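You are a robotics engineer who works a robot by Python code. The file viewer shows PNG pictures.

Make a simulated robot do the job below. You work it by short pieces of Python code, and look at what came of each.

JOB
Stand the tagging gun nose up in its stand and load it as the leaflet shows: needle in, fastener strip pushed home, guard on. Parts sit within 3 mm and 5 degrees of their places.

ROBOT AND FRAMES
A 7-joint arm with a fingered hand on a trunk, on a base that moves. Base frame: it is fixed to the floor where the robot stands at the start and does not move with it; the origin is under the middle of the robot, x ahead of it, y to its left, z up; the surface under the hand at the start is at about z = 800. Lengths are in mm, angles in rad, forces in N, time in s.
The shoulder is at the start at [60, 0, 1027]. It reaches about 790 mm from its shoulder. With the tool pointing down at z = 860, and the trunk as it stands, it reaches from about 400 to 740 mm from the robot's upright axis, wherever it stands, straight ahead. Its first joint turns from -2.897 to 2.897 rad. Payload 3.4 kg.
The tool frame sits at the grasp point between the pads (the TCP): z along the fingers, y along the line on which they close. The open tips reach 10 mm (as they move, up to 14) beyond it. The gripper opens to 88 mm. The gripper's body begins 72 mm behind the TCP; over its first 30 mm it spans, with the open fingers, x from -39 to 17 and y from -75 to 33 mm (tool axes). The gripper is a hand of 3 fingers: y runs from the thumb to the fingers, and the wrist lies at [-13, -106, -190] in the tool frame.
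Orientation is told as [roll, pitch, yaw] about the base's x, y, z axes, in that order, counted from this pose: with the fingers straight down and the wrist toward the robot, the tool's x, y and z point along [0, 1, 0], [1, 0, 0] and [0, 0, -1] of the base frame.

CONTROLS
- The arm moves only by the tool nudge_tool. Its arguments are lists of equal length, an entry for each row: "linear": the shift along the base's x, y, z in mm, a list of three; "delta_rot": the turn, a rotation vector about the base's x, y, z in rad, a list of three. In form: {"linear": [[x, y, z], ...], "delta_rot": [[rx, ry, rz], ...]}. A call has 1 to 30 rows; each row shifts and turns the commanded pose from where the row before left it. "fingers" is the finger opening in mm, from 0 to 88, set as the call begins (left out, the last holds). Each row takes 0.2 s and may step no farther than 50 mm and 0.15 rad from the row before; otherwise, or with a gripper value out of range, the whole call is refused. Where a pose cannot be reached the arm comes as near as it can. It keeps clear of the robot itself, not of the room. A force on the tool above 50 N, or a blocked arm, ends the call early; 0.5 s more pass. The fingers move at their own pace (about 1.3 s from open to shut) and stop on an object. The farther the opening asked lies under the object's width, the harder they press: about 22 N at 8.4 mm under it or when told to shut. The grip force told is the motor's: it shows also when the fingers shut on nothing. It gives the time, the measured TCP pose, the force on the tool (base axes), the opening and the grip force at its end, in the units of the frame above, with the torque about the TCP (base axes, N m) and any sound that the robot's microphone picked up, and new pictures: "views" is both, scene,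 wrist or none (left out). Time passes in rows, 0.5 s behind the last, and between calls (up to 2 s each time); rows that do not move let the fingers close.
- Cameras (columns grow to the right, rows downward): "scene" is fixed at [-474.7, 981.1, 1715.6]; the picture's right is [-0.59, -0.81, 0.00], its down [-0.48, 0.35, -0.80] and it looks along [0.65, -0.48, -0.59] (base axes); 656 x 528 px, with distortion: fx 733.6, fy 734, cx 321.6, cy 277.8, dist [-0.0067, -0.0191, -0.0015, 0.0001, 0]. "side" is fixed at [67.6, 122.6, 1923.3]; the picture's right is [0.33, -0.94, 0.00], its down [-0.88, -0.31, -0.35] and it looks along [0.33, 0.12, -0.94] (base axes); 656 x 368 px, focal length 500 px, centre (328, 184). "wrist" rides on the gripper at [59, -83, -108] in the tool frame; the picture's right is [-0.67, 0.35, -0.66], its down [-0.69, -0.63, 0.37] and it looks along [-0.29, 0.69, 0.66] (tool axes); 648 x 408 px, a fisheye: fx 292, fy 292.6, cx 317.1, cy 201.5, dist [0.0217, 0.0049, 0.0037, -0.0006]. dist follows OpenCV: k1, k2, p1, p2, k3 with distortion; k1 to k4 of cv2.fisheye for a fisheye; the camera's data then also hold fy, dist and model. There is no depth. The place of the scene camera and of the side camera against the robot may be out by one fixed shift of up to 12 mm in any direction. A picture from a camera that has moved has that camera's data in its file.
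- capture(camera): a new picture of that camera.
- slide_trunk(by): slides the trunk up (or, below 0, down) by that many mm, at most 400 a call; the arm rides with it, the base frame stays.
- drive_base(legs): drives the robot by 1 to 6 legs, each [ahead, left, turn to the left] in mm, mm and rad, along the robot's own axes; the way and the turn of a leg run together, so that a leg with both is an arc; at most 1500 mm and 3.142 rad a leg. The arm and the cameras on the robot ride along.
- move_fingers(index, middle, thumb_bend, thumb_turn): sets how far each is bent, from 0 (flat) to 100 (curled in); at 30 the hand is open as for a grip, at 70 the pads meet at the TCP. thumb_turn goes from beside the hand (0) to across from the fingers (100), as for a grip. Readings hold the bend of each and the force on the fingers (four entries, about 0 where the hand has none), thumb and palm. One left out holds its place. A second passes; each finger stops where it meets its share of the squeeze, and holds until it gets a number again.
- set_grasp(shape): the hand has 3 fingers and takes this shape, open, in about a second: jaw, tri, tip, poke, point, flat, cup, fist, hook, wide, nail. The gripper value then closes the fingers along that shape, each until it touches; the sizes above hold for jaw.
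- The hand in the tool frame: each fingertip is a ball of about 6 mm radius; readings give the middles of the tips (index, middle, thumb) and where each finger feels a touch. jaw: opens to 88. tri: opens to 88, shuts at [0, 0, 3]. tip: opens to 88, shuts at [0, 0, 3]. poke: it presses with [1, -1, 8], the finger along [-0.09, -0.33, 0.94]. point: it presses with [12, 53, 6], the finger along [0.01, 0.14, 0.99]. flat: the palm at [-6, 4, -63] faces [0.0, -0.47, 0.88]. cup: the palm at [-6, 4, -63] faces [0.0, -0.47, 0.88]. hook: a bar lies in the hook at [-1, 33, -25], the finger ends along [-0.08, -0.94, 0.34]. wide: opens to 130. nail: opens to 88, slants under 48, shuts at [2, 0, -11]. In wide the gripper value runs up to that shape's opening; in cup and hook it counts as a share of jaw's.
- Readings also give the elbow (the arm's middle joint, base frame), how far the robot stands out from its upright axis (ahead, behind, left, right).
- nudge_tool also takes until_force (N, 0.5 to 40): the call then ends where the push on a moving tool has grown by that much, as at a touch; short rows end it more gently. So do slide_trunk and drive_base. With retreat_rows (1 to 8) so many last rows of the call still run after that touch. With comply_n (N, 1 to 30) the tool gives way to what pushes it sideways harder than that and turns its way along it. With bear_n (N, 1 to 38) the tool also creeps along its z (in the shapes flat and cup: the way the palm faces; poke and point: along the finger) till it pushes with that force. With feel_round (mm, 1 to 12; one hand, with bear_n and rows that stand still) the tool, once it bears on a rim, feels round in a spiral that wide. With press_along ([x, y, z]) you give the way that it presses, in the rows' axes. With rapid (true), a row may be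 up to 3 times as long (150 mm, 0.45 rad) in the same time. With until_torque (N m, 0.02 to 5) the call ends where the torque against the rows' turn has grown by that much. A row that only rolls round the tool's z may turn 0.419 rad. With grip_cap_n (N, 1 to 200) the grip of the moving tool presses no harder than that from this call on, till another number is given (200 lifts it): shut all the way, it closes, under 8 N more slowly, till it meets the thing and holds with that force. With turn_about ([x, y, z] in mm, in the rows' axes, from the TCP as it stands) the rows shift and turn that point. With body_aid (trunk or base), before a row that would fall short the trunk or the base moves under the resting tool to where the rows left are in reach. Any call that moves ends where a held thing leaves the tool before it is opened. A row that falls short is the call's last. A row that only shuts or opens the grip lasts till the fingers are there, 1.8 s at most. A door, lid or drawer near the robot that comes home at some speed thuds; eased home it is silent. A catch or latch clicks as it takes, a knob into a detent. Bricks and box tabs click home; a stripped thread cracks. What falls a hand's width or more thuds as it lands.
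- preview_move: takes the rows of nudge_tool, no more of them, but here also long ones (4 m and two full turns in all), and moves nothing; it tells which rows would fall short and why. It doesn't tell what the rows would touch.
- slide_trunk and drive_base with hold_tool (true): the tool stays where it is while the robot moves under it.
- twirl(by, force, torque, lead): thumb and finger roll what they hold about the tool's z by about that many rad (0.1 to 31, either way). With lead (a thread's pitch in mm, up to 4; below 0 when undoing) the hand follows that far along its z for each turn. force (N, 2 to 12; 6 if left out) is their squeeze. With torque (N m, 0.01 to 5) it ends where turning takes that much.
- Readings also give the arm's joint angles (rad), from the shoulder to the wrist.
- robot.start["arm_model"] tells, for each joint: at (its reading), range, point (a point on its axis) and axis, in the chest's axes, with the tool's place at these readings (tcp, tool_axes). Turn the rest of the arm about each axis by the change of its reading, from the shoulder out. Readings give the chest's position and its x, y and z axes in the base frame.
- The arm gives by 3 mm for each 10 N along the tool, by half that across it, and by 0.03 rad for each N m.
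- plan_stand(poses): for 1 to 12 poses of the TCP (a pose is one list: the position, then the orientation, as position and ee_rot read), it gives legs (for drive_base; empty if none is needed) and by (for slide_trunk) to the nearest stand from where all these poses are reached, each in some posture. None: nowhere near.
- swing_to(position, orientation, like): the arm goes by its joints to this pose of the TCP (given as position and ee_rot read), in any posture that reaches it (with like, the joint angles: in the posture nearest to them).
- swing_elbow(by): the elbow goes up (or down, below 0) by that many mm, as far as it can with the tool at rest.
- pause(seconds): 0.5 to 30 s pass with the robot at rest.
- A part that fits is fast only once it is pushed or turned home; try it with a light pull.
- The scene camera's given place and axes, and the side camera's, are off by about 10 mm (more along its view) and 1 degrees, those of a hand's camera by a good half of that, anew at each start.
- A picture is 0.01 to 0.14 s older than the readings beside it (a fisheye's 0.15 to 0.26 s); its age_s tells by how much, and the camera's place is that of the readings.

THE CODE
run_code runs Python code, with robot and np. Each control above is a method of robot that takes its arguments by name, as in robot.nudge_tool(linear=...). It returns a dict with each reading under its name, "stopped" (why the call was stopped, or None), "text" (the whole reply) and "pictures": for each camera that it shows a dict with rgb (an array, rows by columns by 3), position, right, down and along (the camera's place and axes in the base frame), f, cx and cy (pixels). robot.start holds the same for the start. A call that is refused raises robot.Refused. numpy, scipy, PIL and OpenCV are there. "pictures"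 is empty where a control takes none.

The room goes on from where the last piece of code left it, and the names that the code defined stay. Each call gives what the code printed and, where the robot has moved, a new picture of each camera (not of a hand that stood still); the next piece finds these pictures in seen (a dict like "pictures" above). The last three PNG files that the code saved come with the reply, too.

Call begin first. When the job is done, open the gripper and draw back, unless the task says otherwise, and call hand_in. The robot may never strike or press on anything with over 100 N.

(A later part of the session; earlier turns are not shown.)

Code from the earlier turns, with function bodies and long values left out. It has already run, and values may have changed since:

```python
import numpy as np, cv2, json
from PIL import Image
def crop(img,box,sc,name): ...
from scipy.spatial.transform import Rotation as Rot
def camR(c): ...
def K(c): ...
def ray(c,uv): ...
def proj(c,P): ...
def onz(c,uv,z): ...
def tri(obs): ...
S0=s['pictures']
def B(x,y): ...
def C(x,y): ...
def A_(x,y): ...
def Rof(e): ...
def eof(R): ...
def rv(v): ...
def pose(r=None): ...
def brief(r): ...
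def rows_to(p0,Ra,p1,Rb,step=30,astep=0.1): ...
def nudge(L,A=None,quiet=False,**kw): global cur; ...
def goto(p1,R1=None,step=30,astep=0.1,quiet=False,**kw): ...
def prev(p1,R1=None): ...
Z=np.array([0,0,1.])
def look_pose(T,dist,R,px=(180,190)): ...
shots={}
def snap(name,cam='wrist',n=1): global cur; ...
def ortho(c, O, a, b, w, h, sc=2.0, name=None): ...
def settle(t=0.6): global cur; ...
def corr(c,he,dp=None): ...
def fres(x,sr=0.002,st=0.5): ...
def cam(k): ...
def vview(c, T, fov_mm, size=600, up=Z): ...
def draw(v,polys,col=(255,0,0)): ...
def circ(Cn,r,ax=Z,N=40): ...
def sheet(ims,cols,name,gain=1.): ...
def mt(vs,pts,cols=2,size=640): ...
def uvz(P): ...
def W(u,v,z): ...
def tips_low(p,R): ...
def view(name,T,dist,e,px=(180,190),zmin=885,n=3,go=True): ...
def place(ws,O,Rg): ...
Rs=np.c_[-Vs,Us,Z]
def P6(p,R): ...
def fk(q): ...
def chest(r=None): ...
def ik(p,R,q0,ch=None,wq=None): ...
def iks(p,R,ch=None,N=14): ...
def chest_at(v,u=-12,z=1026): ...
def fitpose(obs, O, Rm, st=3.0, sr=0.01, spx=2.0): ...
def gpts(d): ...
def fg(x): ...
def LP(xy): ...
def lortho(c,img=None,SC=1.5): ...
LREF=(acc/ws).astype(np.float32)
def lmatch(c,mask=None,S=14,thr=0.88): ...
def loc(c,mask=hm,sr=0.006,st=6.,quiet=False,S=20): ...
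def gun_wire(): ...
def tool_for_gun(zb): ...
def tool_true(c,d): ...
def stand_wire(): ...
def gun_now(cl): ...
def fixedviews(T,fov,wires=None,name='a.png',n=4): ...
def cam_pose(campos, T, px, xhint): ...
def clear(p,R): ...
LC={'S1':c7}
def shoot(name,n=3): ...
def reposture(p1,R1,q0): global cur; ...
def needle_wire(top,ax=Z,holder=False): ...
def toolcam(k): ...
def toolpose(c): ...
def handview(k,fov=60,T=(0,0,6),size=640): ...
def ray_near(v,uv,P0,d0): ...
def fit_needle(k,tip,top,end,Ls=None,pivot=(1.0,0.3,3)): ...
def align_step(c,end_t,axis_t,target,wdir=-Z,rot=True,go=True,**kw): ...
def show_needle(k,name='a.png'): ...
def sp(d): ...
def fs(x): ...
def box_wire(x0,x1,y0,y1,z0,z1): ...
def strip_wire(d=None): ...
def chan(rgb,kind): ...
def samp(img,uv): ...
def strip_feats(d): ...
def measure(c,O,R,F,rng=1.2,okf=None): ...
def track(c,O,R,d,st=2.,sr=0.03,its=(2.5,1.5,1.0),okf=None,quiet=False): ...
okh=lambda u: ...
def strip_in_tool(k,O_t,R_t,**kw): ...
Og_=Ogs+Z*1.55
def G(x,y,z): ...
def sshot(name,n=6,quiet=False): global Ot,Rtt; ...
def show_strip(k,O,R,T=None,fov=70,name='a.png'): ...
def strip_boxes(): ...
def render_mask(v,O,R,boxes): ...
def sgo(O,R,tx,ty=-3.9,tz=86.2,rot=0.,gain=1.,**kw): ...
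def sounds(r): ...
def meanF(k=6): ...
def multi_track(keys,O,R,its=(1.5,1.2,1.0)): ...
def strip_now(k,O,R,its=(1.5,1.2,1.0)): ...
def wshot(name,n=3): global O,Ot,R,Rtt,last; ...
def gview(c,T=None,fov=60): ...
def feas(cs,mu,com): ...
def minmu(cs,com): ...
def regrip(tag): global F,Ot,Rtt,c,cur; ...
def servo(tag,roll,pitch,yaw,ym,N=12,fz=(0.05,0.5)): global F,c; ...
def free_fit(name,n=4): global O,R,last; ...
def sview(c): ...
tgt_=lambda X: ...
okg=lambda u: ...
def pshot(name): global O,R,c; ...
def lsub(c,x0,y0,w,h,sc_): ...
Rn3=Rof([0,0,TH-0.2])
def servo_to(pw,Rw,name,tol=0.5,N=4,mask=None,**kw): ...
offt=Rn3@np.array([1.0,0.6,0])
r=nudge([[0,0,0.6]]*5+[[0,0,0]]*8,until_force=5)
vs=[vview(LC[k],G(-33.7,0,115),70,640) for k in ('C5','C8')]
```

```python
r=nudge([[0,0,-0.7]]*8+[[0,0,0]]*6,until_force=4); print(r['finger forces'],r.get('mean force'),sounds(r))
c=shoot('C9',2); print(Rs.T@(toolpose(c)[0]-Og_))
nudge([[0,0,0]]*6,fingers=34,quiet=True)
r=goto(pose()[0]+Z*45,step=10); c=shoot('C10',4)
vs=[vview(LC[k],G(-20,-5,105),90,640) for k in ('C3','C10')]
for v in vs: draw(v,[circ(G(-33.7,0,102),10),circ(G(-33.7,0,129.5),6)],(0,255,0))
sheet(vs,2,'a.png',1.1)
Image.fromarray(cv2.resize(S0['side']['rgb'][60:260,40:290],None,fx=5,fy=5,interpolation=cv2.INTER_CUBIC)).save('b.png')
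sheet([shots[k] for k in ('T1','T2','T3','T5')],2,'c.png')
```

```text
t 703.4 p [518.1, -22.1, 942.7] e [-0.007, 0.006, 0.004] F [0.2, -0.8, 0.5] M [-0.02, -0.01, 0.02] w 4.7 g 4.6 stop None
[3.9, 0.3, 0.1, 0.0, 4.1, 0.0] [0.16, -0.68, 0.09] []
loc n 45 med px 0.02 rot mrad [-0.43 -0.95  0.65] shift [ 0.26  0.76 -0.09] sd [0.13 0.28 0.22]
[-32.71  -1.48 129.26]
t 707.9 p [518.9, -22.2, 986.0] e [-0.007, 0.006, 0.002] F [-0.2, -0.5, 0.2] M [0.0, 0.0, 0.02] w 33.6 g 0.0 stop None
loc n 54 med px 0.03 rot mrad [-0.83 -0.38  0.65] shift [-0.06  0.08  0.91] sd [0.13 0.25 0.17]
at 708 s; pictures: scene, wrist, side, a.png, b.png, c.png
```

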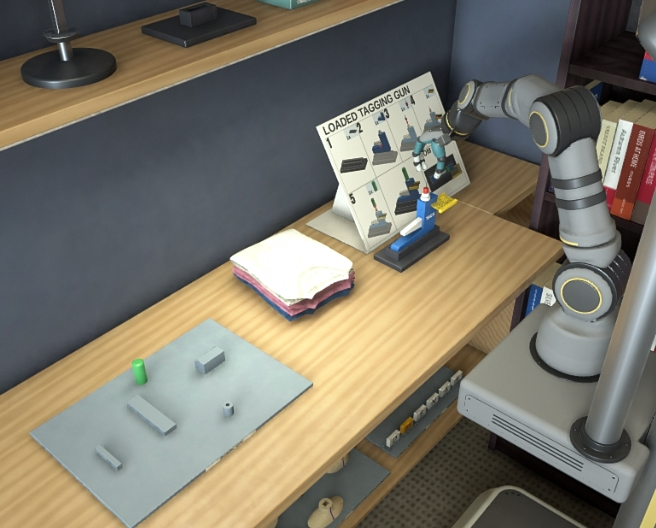

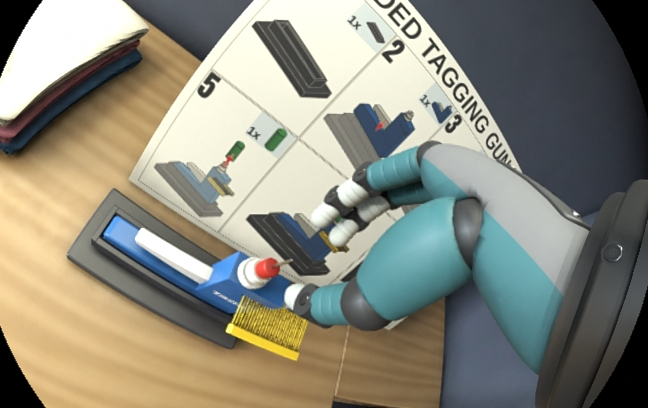

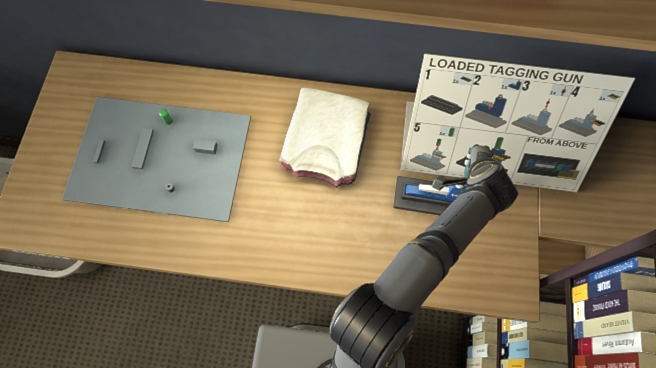

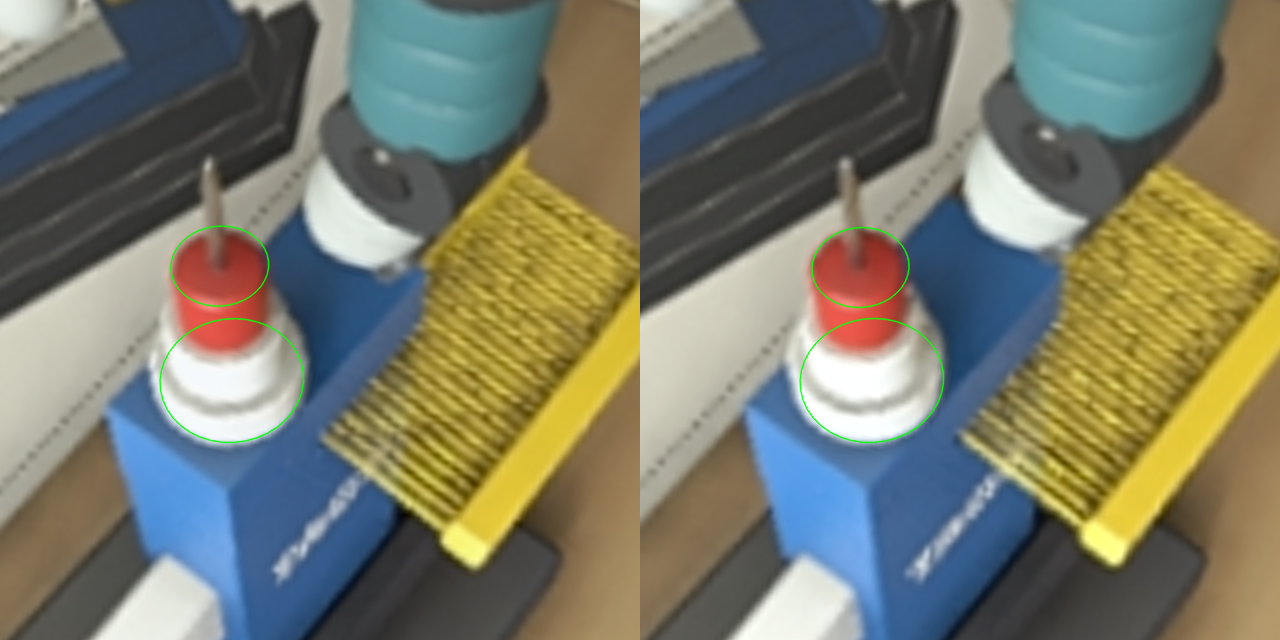

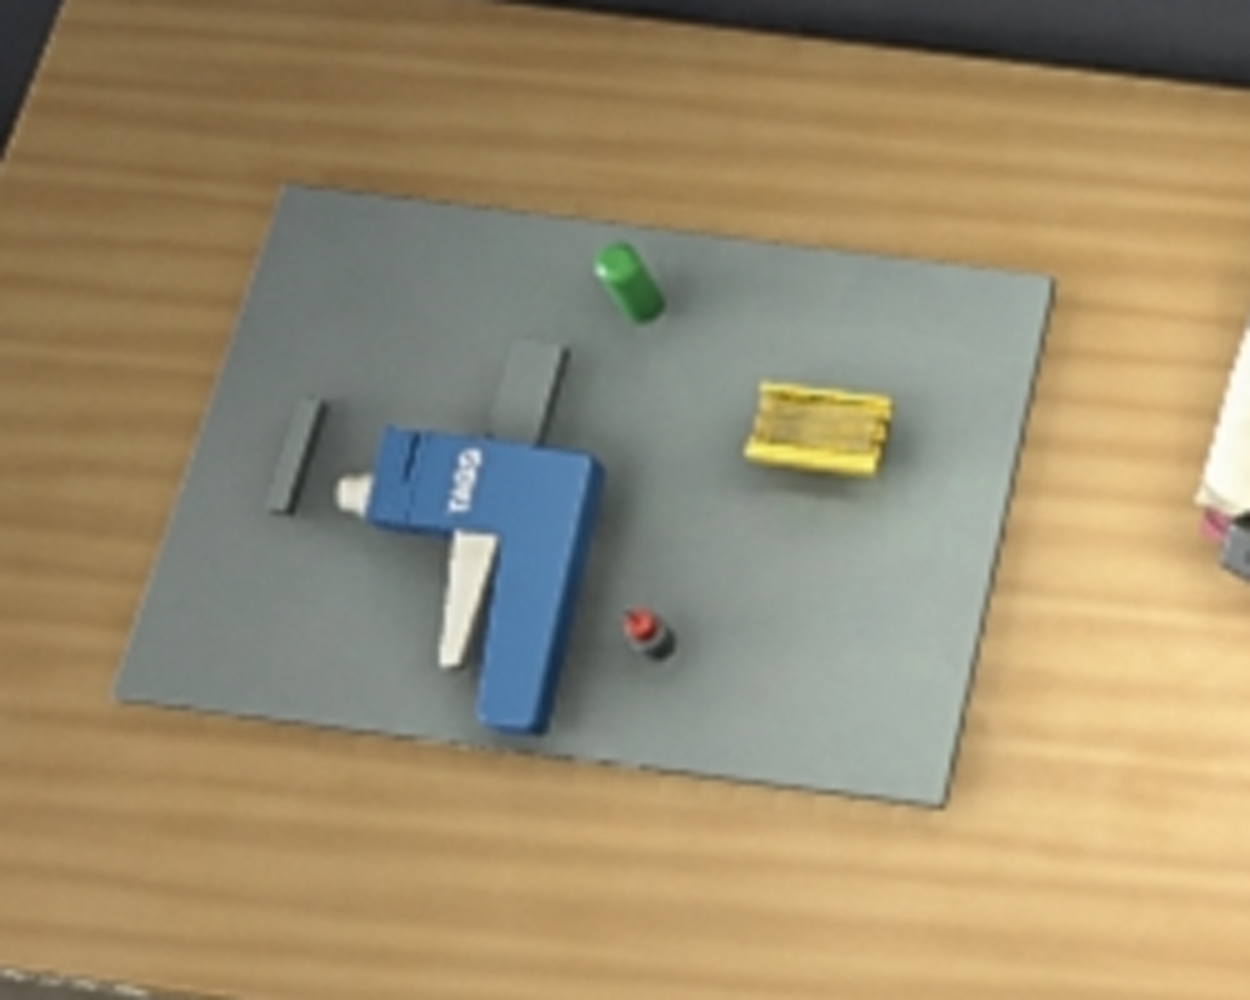

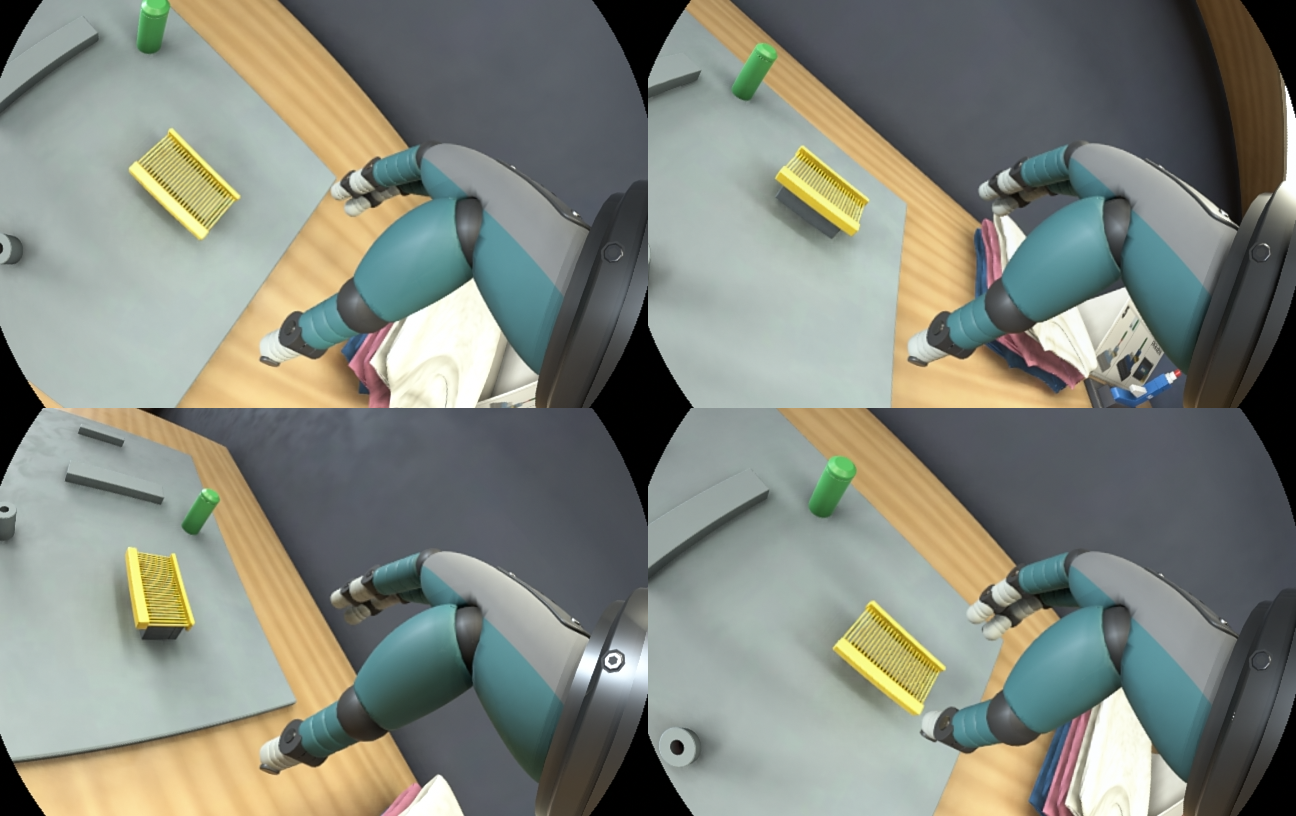

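```python
ks=['P3','P4','P5','P6','P7','P8']
print([(k,np.round(Rs.T@(toolpose(LC[k])[0]-Og_),1)) for k in ks])
sheet([vview(LC[k],G(-32,0,128),55,420) for k in ks],3,'a.png',1.1)
for k in LC:
    if k[0] in 'UWXYZAB':
        pt,Rt=toolpose(LC[k]); print(k,np.round(Rs.T@(pt-Og_),1),np.round(np.degrees(Rot.from_matrix(Rs.T@Rt@np.diag([-1,1,-1.])).as_rotvec()),1))
```

```text
[('P3', array([-32.2,   0.8, 145.5])), ('P4', array([-32.1,   0.8, 145.5])), ('P5', array([-31.1,   0.5, 140.4])), ('P6', array([-31.4,   0.3, 130.1])), ('P7', array([-31. ,   0.3, 129.4])), ('P8', array([-31.3,   0.6, 178.8]))]
U1 [ 78.4 -20.4  87.6] [-0.4 -0.1  0. ]
U2 [ 56.6 -19.7  89.8] [-0.4 -0.1  0. ]
U3 [ 51.5 -20.7  90.5] [-0.4 -0.1  0. ]
U4_0 [ 50.  -19.6  88.8] [-0.4 -0.1  0. ]
U4_1 [ 49.2 -19.1  89.8] [-0.4 -0.1 -0. ]
U4_2 [ 49.2 -19.3  90.5] [-0.4 -0.1 -0. ]
U4_3 [ 49.9 -18.9  89.1] [-0.4 -0.1  0. ]
U4_4 [ 49.9 -18.9  89.2] [-0.4 -0.1  0. ]
U4_5 [ 49.1 -19.8  90. ] [-0.4 -0.1  0. ]
U5_0 [ 49.1 -19.8  90. ] [-0.4 -0.1  0. ]
U5_1 [ 49.1 -19.8  90. ] [-0.4 -0.1  0. ]
U5_2 [ 49.1 -19.8  90. ] [-0.4 -0.1  0. ]
U6_0 [ 49.1 -19.8  90. ] [-0.4 -0.1  0. ]
U6_1 [ 49.1 -19.8  90. ] [-0.4 -0.1  0. ]
U6_2 [ 49.1 -19.8  90. ] [-0.4 -0.1 -0. ]
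U6_3 [ 49.1 -19.8  90. ] [-0.4 -0.1 -0. ]
U7_0 [ 49.7 -19.6  88.7] [-0.4 -0.1  0. ]
U7_1 [ 49.7 -19.6  88.7] [-0.4 -0.1  0. ]
U7_2 [ 49.6 -19.9  89.6] [-0.4 -0.1 -0. ]
U8 [ 45.1 -18.9  90.4] [-0.4 -0.1  0. ]
U9_0 [ 39.1 -18.   90.3] [-0.4 -0.1  0. ]
U9_1 [ 33.2 -20.3  89.7] [-0.4 -0.1  0. ]
U9_2 [ 26.6 -20.   89. ] [-0.4 -0.1  0. ]
U10_0 [ 24.4 -19.7  89. ] [-0.4 -0.1  0. ]
U10_1 [ 22.  -19.2  89.4] [-0.4 -0.1  0. ]
U10_2 [ 21.4 -18.8  89.4] [-0.4 -0.1  0. ]
U11_0 [ 20.9 -19.6  89. ] [-0.4 -0.1 -0. ]
U11_1 [ 19.9 -20.3  89.9] [-0.3 -0.1 -0.1]
U12 [ 20.4 -19.4  89.2] [-0.3 -0.1 -0.1]
U13 [ 20.  -19.4  89.1] [-0.3 -0.1 -0. ]
U14 [ 19.5 -19.3  89. ] [-0.4 -0.1  0. ]
W1 [ 21.6 -23.5 109.8] [ 7.5 -0.   0. ]
W2 [ 21.5 -18.8  87.1] [ 7.5 -0.   0. ]
W3 [ 21.5 -18.8  87.1] [ 7.5 -0.   0. ]
W4_0 [ 21.4 -19.9  87.3] [ 3.8 -0.1  0.3]
W4_1 [ 20.8 -20.1  88.3] [ 0.  -0.2  0.1]
W5 [ 20.7 -20.1  88.3] [ 0.  -0.2  0.1]
W6 [ 20.8 -17.6  88.7] [ 0.  -0.2  0.1]
W7_0 [ 20.8 -17.6  88.7] [ 0.  -0.2  0.1]
W7_1 [ 19.7 -17.4  88.3] [ 0.  -0.1  0.1]
W7_2 [ 19.5 -17.9  87.5] [ 0.1 -0.2  0. ]
W7_3 [ 19.7 -18.   87.6] [ 0.1 -0.2  0. ]
W7_4 [ 19.5 -17.4  87.5] [ 0.1 -0.2 -0.1]
W7_5 [ 19.3 -18.   86.6] [ 0.1 -0.3 -0.2]
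W8_0 [ 19.9 -18.5  87. ] [ 0.1 -0.2 -0. ]
W8_1 [ 22.2 -18.6  87.2] [ 0.  -0.1  0.1]
W8_2 [ 23.4 -17.9  87.7] [ 0.  -0.2  0.1]
W9 [ 23.3 -17.9  87.7] [ 0.  -0.2  0.1]
W10_0 [ 23.1 -18.4  88.3] [ 0.  -0.1  0.2]
W10_1 [ 22.2 -18.1  87.8] [ 0.  -0.2  0.1]
W10_2 [ 21.3 -18.1  87.4] [ 0.  -0.1  0.1]
W10_3 [ 20.6 -19.3  87.3] [ 0.  -0.8  0.1]
W10_4 [ 20.2 -19.1  87.5] [ 0.1 -1.6 -0. ]
W10_5 [ 19.3 -18.2  88.5] [-0.1 -2.3  0. ]
W10_6 [ 19.  -19.4  88.3] [ 0.  -3.1 -0.2]
W10_7 [ 18.6 -19.   88.6] [-0.2 -3.6 -0.1]
W10_8 [ 18.5 -18.6  88.3] [ 0.1 -4.6 -0.3]
W10_9 [ 18.1 -18.6  88.7] [-0.1 -5.1 -0.2]
W10_10 [ 17.5 -19.7  88.5] [-0.1 -5.7 -0.2]
W10_11 [ 17.1 -19.1  88.1] [-0.  -6.5 -0.3]
W10_12 [ 16.6 -19.8  89.2] [ 0.1 -7.3 -0.3]
W10_13 [ 16.4 -19.5  89. ] [ 0.  -7.8 -0.4]
W10_14 [ 15.8 -20.6  88.2] [ 0.2 -8.6 -0.5]
W10_15 [ 15.8 -20.7  87.7] [ 0.1 -9.3 -0.6]
W11_0 [ 15.5 -20.3  88.3] [ 0.  -8.5 -0.7]
W11_1 [ 15.9 -19.3  88.4] [ 0.2 -7.3 -0.4]
W11_2 [ 16.6 -19.1  88.2] [ 0.1 -6.4 -0.2]
W11_3 [ 16.7 -19.8  87.4] [-0.  -5.  -0.2]
W11_4 [ 17.1 -19.4  87.6] [ 0.1 -4.4 -0.1]
W11_5 [ 18.  -20.4  86.8] [-0.3 -3.2 -0.3]
W11_6 [ 17.9 -19.4  86.4] [-0.1 -2.  -0.3]
W11_7 [ 18.7 -19.7  86.1] [-0.1 -1.2  0.2]
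W11_8 [ 19.1 -19.4  86.4] [-0.1  0.1 -0. ]
W11_9 [ 19.4 -19.8  86.5] [-0.2 -0.7  0. ]
X0 [ 19.3 -19.9  86.6] [-0.2 -0.7  0. ]
X1_0 [ 19.2 -19.5  86.8] [ 0.2 -1.9 -0. ]
X1_1 [ 19.4 -19.9  87.3] [-0.5 -3.4 -0.1]
X1_2 [ 19.6 -18.8  87.3] [-0.8 -3.7 -0. ]
X1_3 [ 19.2 -19.3  87.7] [-1.4 -4.4  0. ]
X2 [ 19.2 -19.2  87.7] [-1.4 -4.4  0. ]
X3 [ 19.2 -19.2  87.7] [-1.4 -4.4  0. ]
X4 [ 19.2 -19.2  87.7] [-1.4 -4.4  0. ]
Y0 [ 21.1 -20.6  86.8] [ 8.2  0.8 -0.3]
Y1 [ 21.1 -20.   86.9] [ 0.2  3.7 -1. ]
Y2 [ 20.9 -19.9  86.5] [ 0.1  4.7 -1.3]
Y3 [ 20.8 -19.9  86.6] [ 0.1  4.7 -1.3]
Y4 [ 20.8 -19.8  86.4] [ 0.1  4.7 -1.3]
Y5 [ 20.8 -19.8  86.4] [ 0.1  4.7 -1.3]
Z1 [ -5.5  -6.4 119.2] [-0.1 17.1  0.5]
Z2 [-10.4  -6.4 112. ] [-0.1 17.1  0.5]
Z3 [ -9.6  -9.  112. ] [ 0.6 17.1  0.6]
Z4 [ -9.   -7.  118.9] [-0.1 17.1  0.5]
A1 [ 25.9 -31.4 178.8] [ 0.3  0.3 -0.4]
A2 [-15.7 -62.8 170.5] [ 10.7  -4.2 -38. ]
B0 [47.8 -5.5 89.2] [ 0.1 -0.4  0.4]
B1 [46.2 -5.7 88.9] [ 0.1 -0.4  0.4]
B2 [44.1 -4.1 88.8] [ 0.1 -0.4  0.4]
B3_0 [42.5 -5.1 89.1] [ 0.1 -0.4  0.4]
B3_1 [42.  -4.6 88.9] [ 0.1 -0.4  0.4]
B3_2 [40.2 -5.  89.5] [ 0.1 -0.4  0.4]
B4 [45.  -5.  89.9] [ 0.1 -0.4  0.4]
at 708 s; pictures: a.png
```

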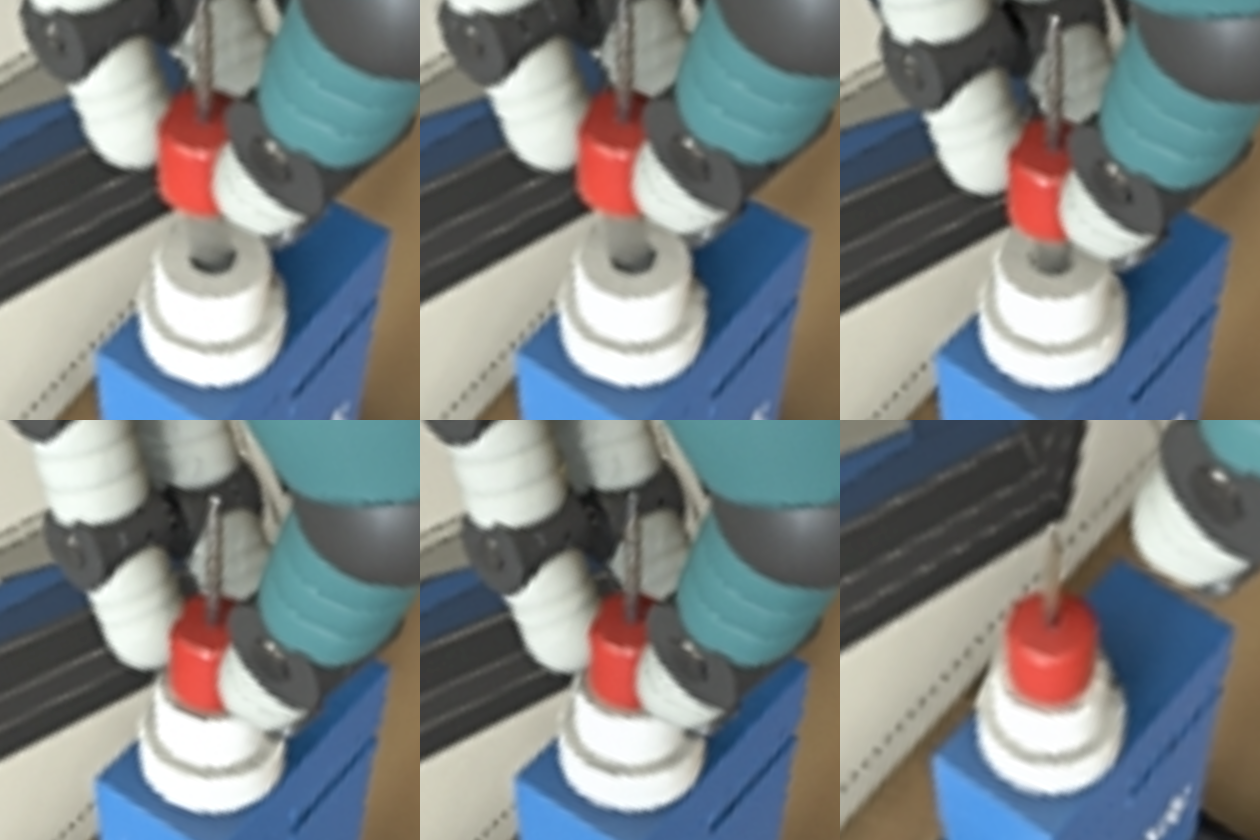

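```python
ks=['U8','U12','U14','W7_5','W10_3','W10_8','W10_12','W10_15','W11_8']
sheet([vview(LC[k],G(-15,-12,85),130,520) for k in ks],3,'a.png',1.1)
sheet([shots[k] for k in ('U8','U14','W10_8','W10_15')],2,'b.png')
```

```text
at 708 s; pictures: a.png, b.png
```

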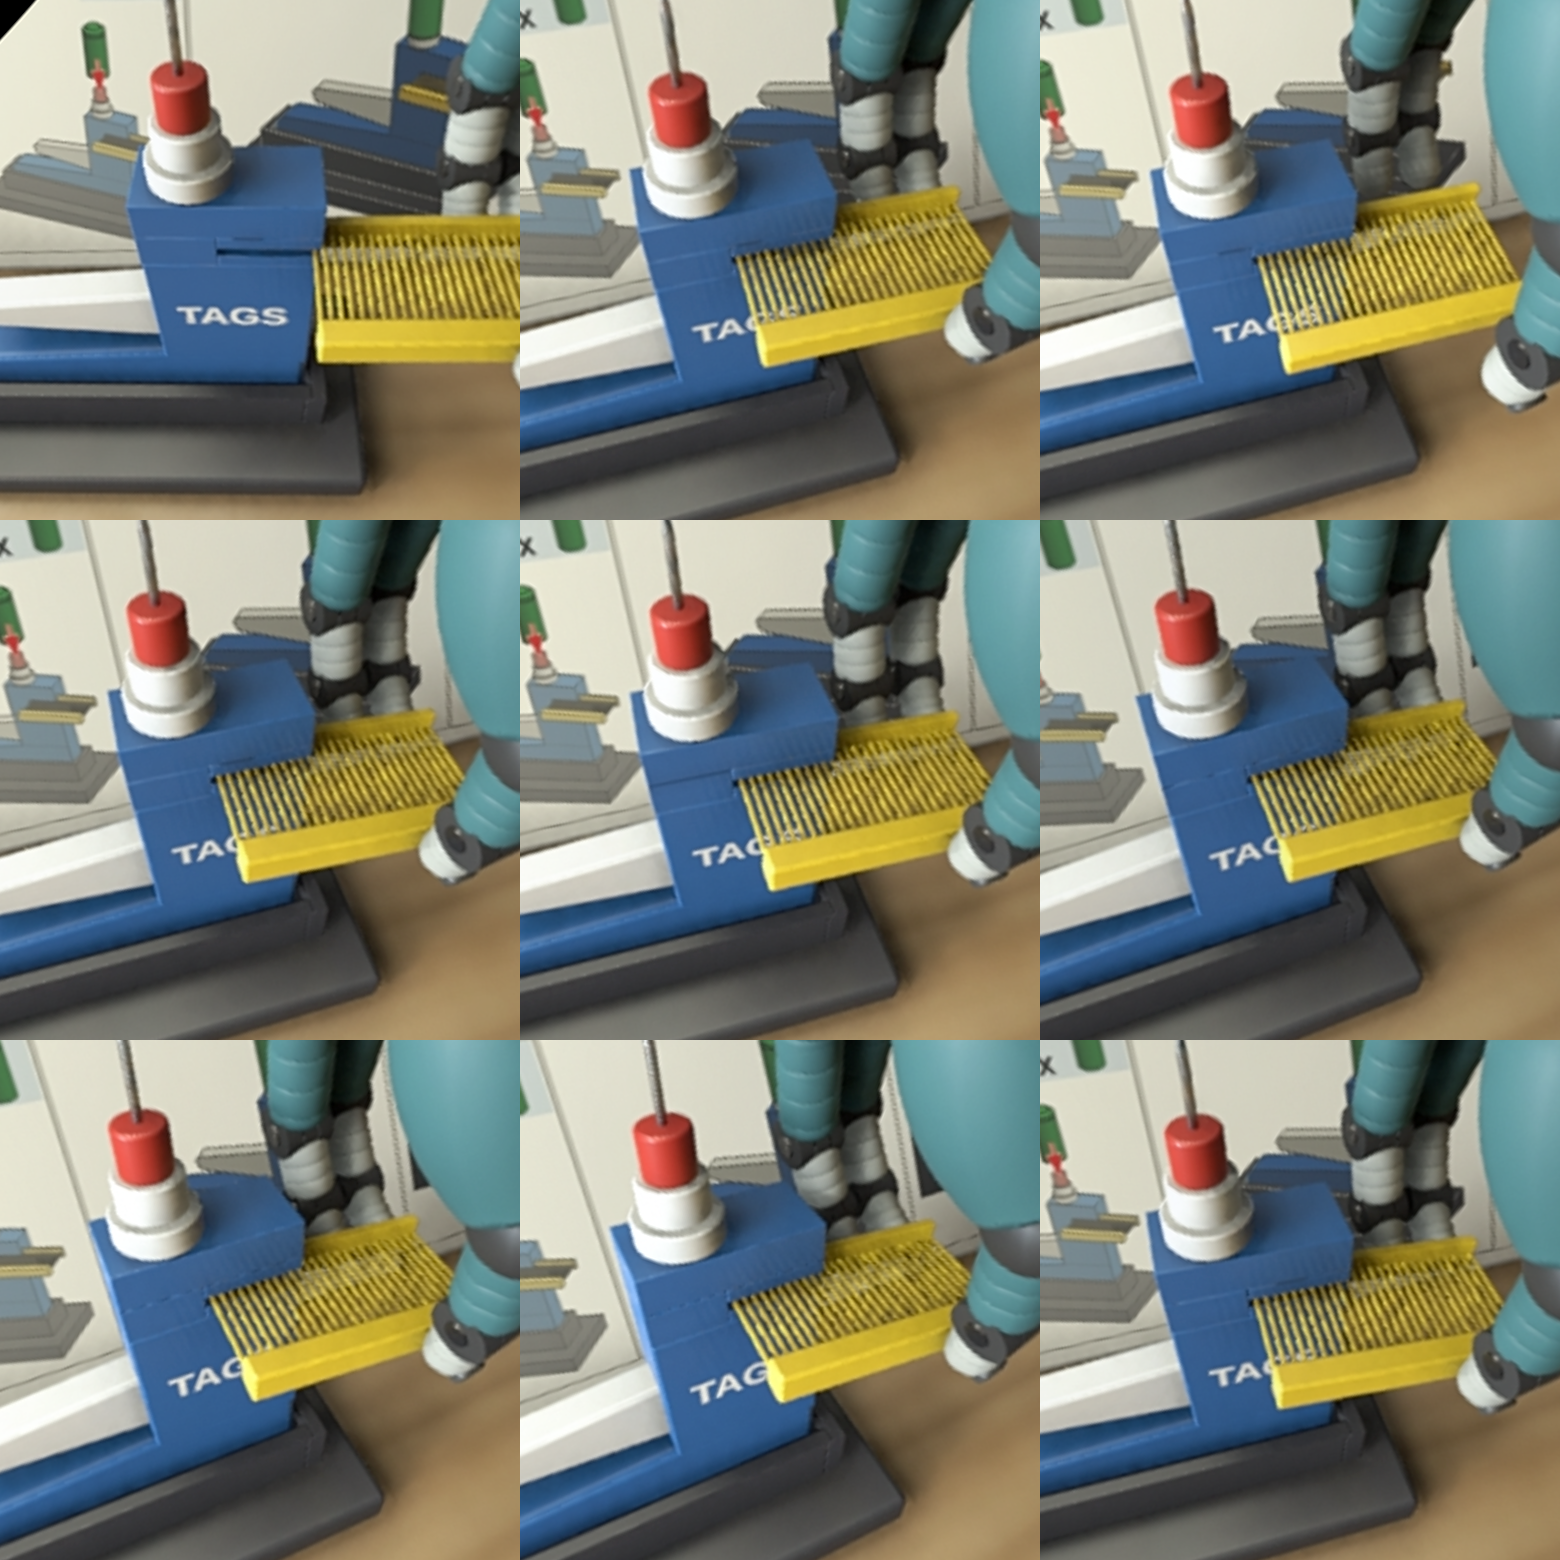

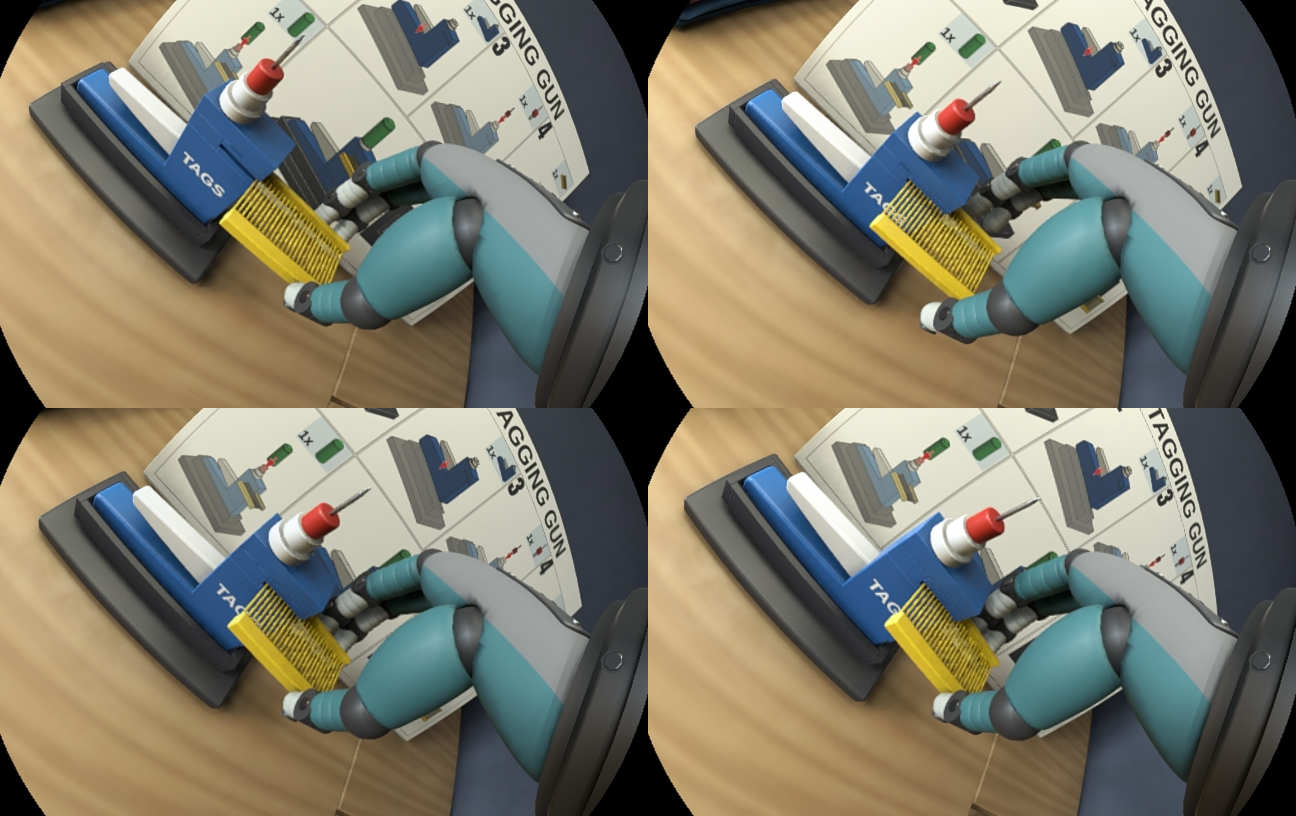

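```python
def lsuper(x0,y0,w,h,sc_,keys=None,top=25):
    xs,ys=np.meshgrid(x0+np.arange(int(w*sc_))/sc_,y0+np.arange(int(h*sc_))/sc_)
    P=LP(np.c_[xs.ravel(),ys.ravel()]); cand=[]
    ref=cv2.remap(LREF,(xs*1.5).astype(np.float32),(ys*1.5).astype(np.float32),cv2.INTER_CUBIC)
    for k in (keys or LC):
        c=LC[k]; uv=proj(c,P).astype(np.float32).reshape(xs.shape+(2,))
        if uv[...,0].min()<0 or uv[...,0].max()>647 or uv[...,1].min()<0 or uv[...,1].max()>407: continue
        im=cv2.remap(c['rgb'],uv[...,0],uv[...,1],cv2.INTER_LANCZOS4)
        g=cv2.cvtColor(im,cv2.COLOR_RGB2GRAY).astype(float)
        cc=np.corrcoef(g.ravel(),ref.ravel())[0,1]
        ar=np.abs(np.gradient(uv[...,0],axis=1)*np.gradient(uv[...,1],axis=0)-np.gradient(uv[...,0],axis=0)*np.gradient(uv[...,1],axis=1)).mean()*sc_**2
        if cc>0.95: cand.append((ar,k,im))
    cand.sort(key=lambda t:-t[0]); cand=cand[:top]
    print([(k,round(np.sqrt(a),2)) for a,k,_ in cand])
    return np.mean([c[2] for c in cand],0).astype(np.uint8) if cand else np.zeros(xs.shape+(3,),np.uint8)
a=lsuper(180,195,70,55,12,top=8); b=lsuper(345,85,70,55,12,top=8); c_=lsuper(345,220,70,55,12,top=8); d_=lsuper(345,30,70,55,12,top=8)
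sheet([a,b,c_,d_],2,'a.png',1.2)
sheet([vview(LC[k],G(10,-15,86),75,640) for k in ('V1','V2','V3','V4')],2,'b.png',1.2)
```

```text
[('S5', np.float32(1.22)), ('V3', np.float32(1.19)), ('U1', np.float32(1.16)), ('S3', np.float32(1.11)), ('V4', np.float32(0.96)), ('S2', np.float32(0.85)), ('S1', np.float32(0.81)), ('S4', np.float32(0.78))]
[('S3', np.float32(0.66)), ('S1', np.float32(0.54)), ('A2', np.float32(0.51))]
[('S3', np.float32(0.68)), ('C1', np.float32(0.6)), ('V4', np.float32(0.56)), ('S1', np.float32(0.52)), ('S2', np.float32(0.49))]
[('S5', np.float32(0.81)), ('U1', np.float32(0.73)), ('Z1', np.float32(0.7)), ('Z4', np.float32(0.7)), ('Z3', np.float32(0.69)), ('S3', np.float32(0.63)), ('S1', np.float32(0.53)), ('A2', np.float32(0.5))]
at 708 s; pictures: a.png, b.png
```

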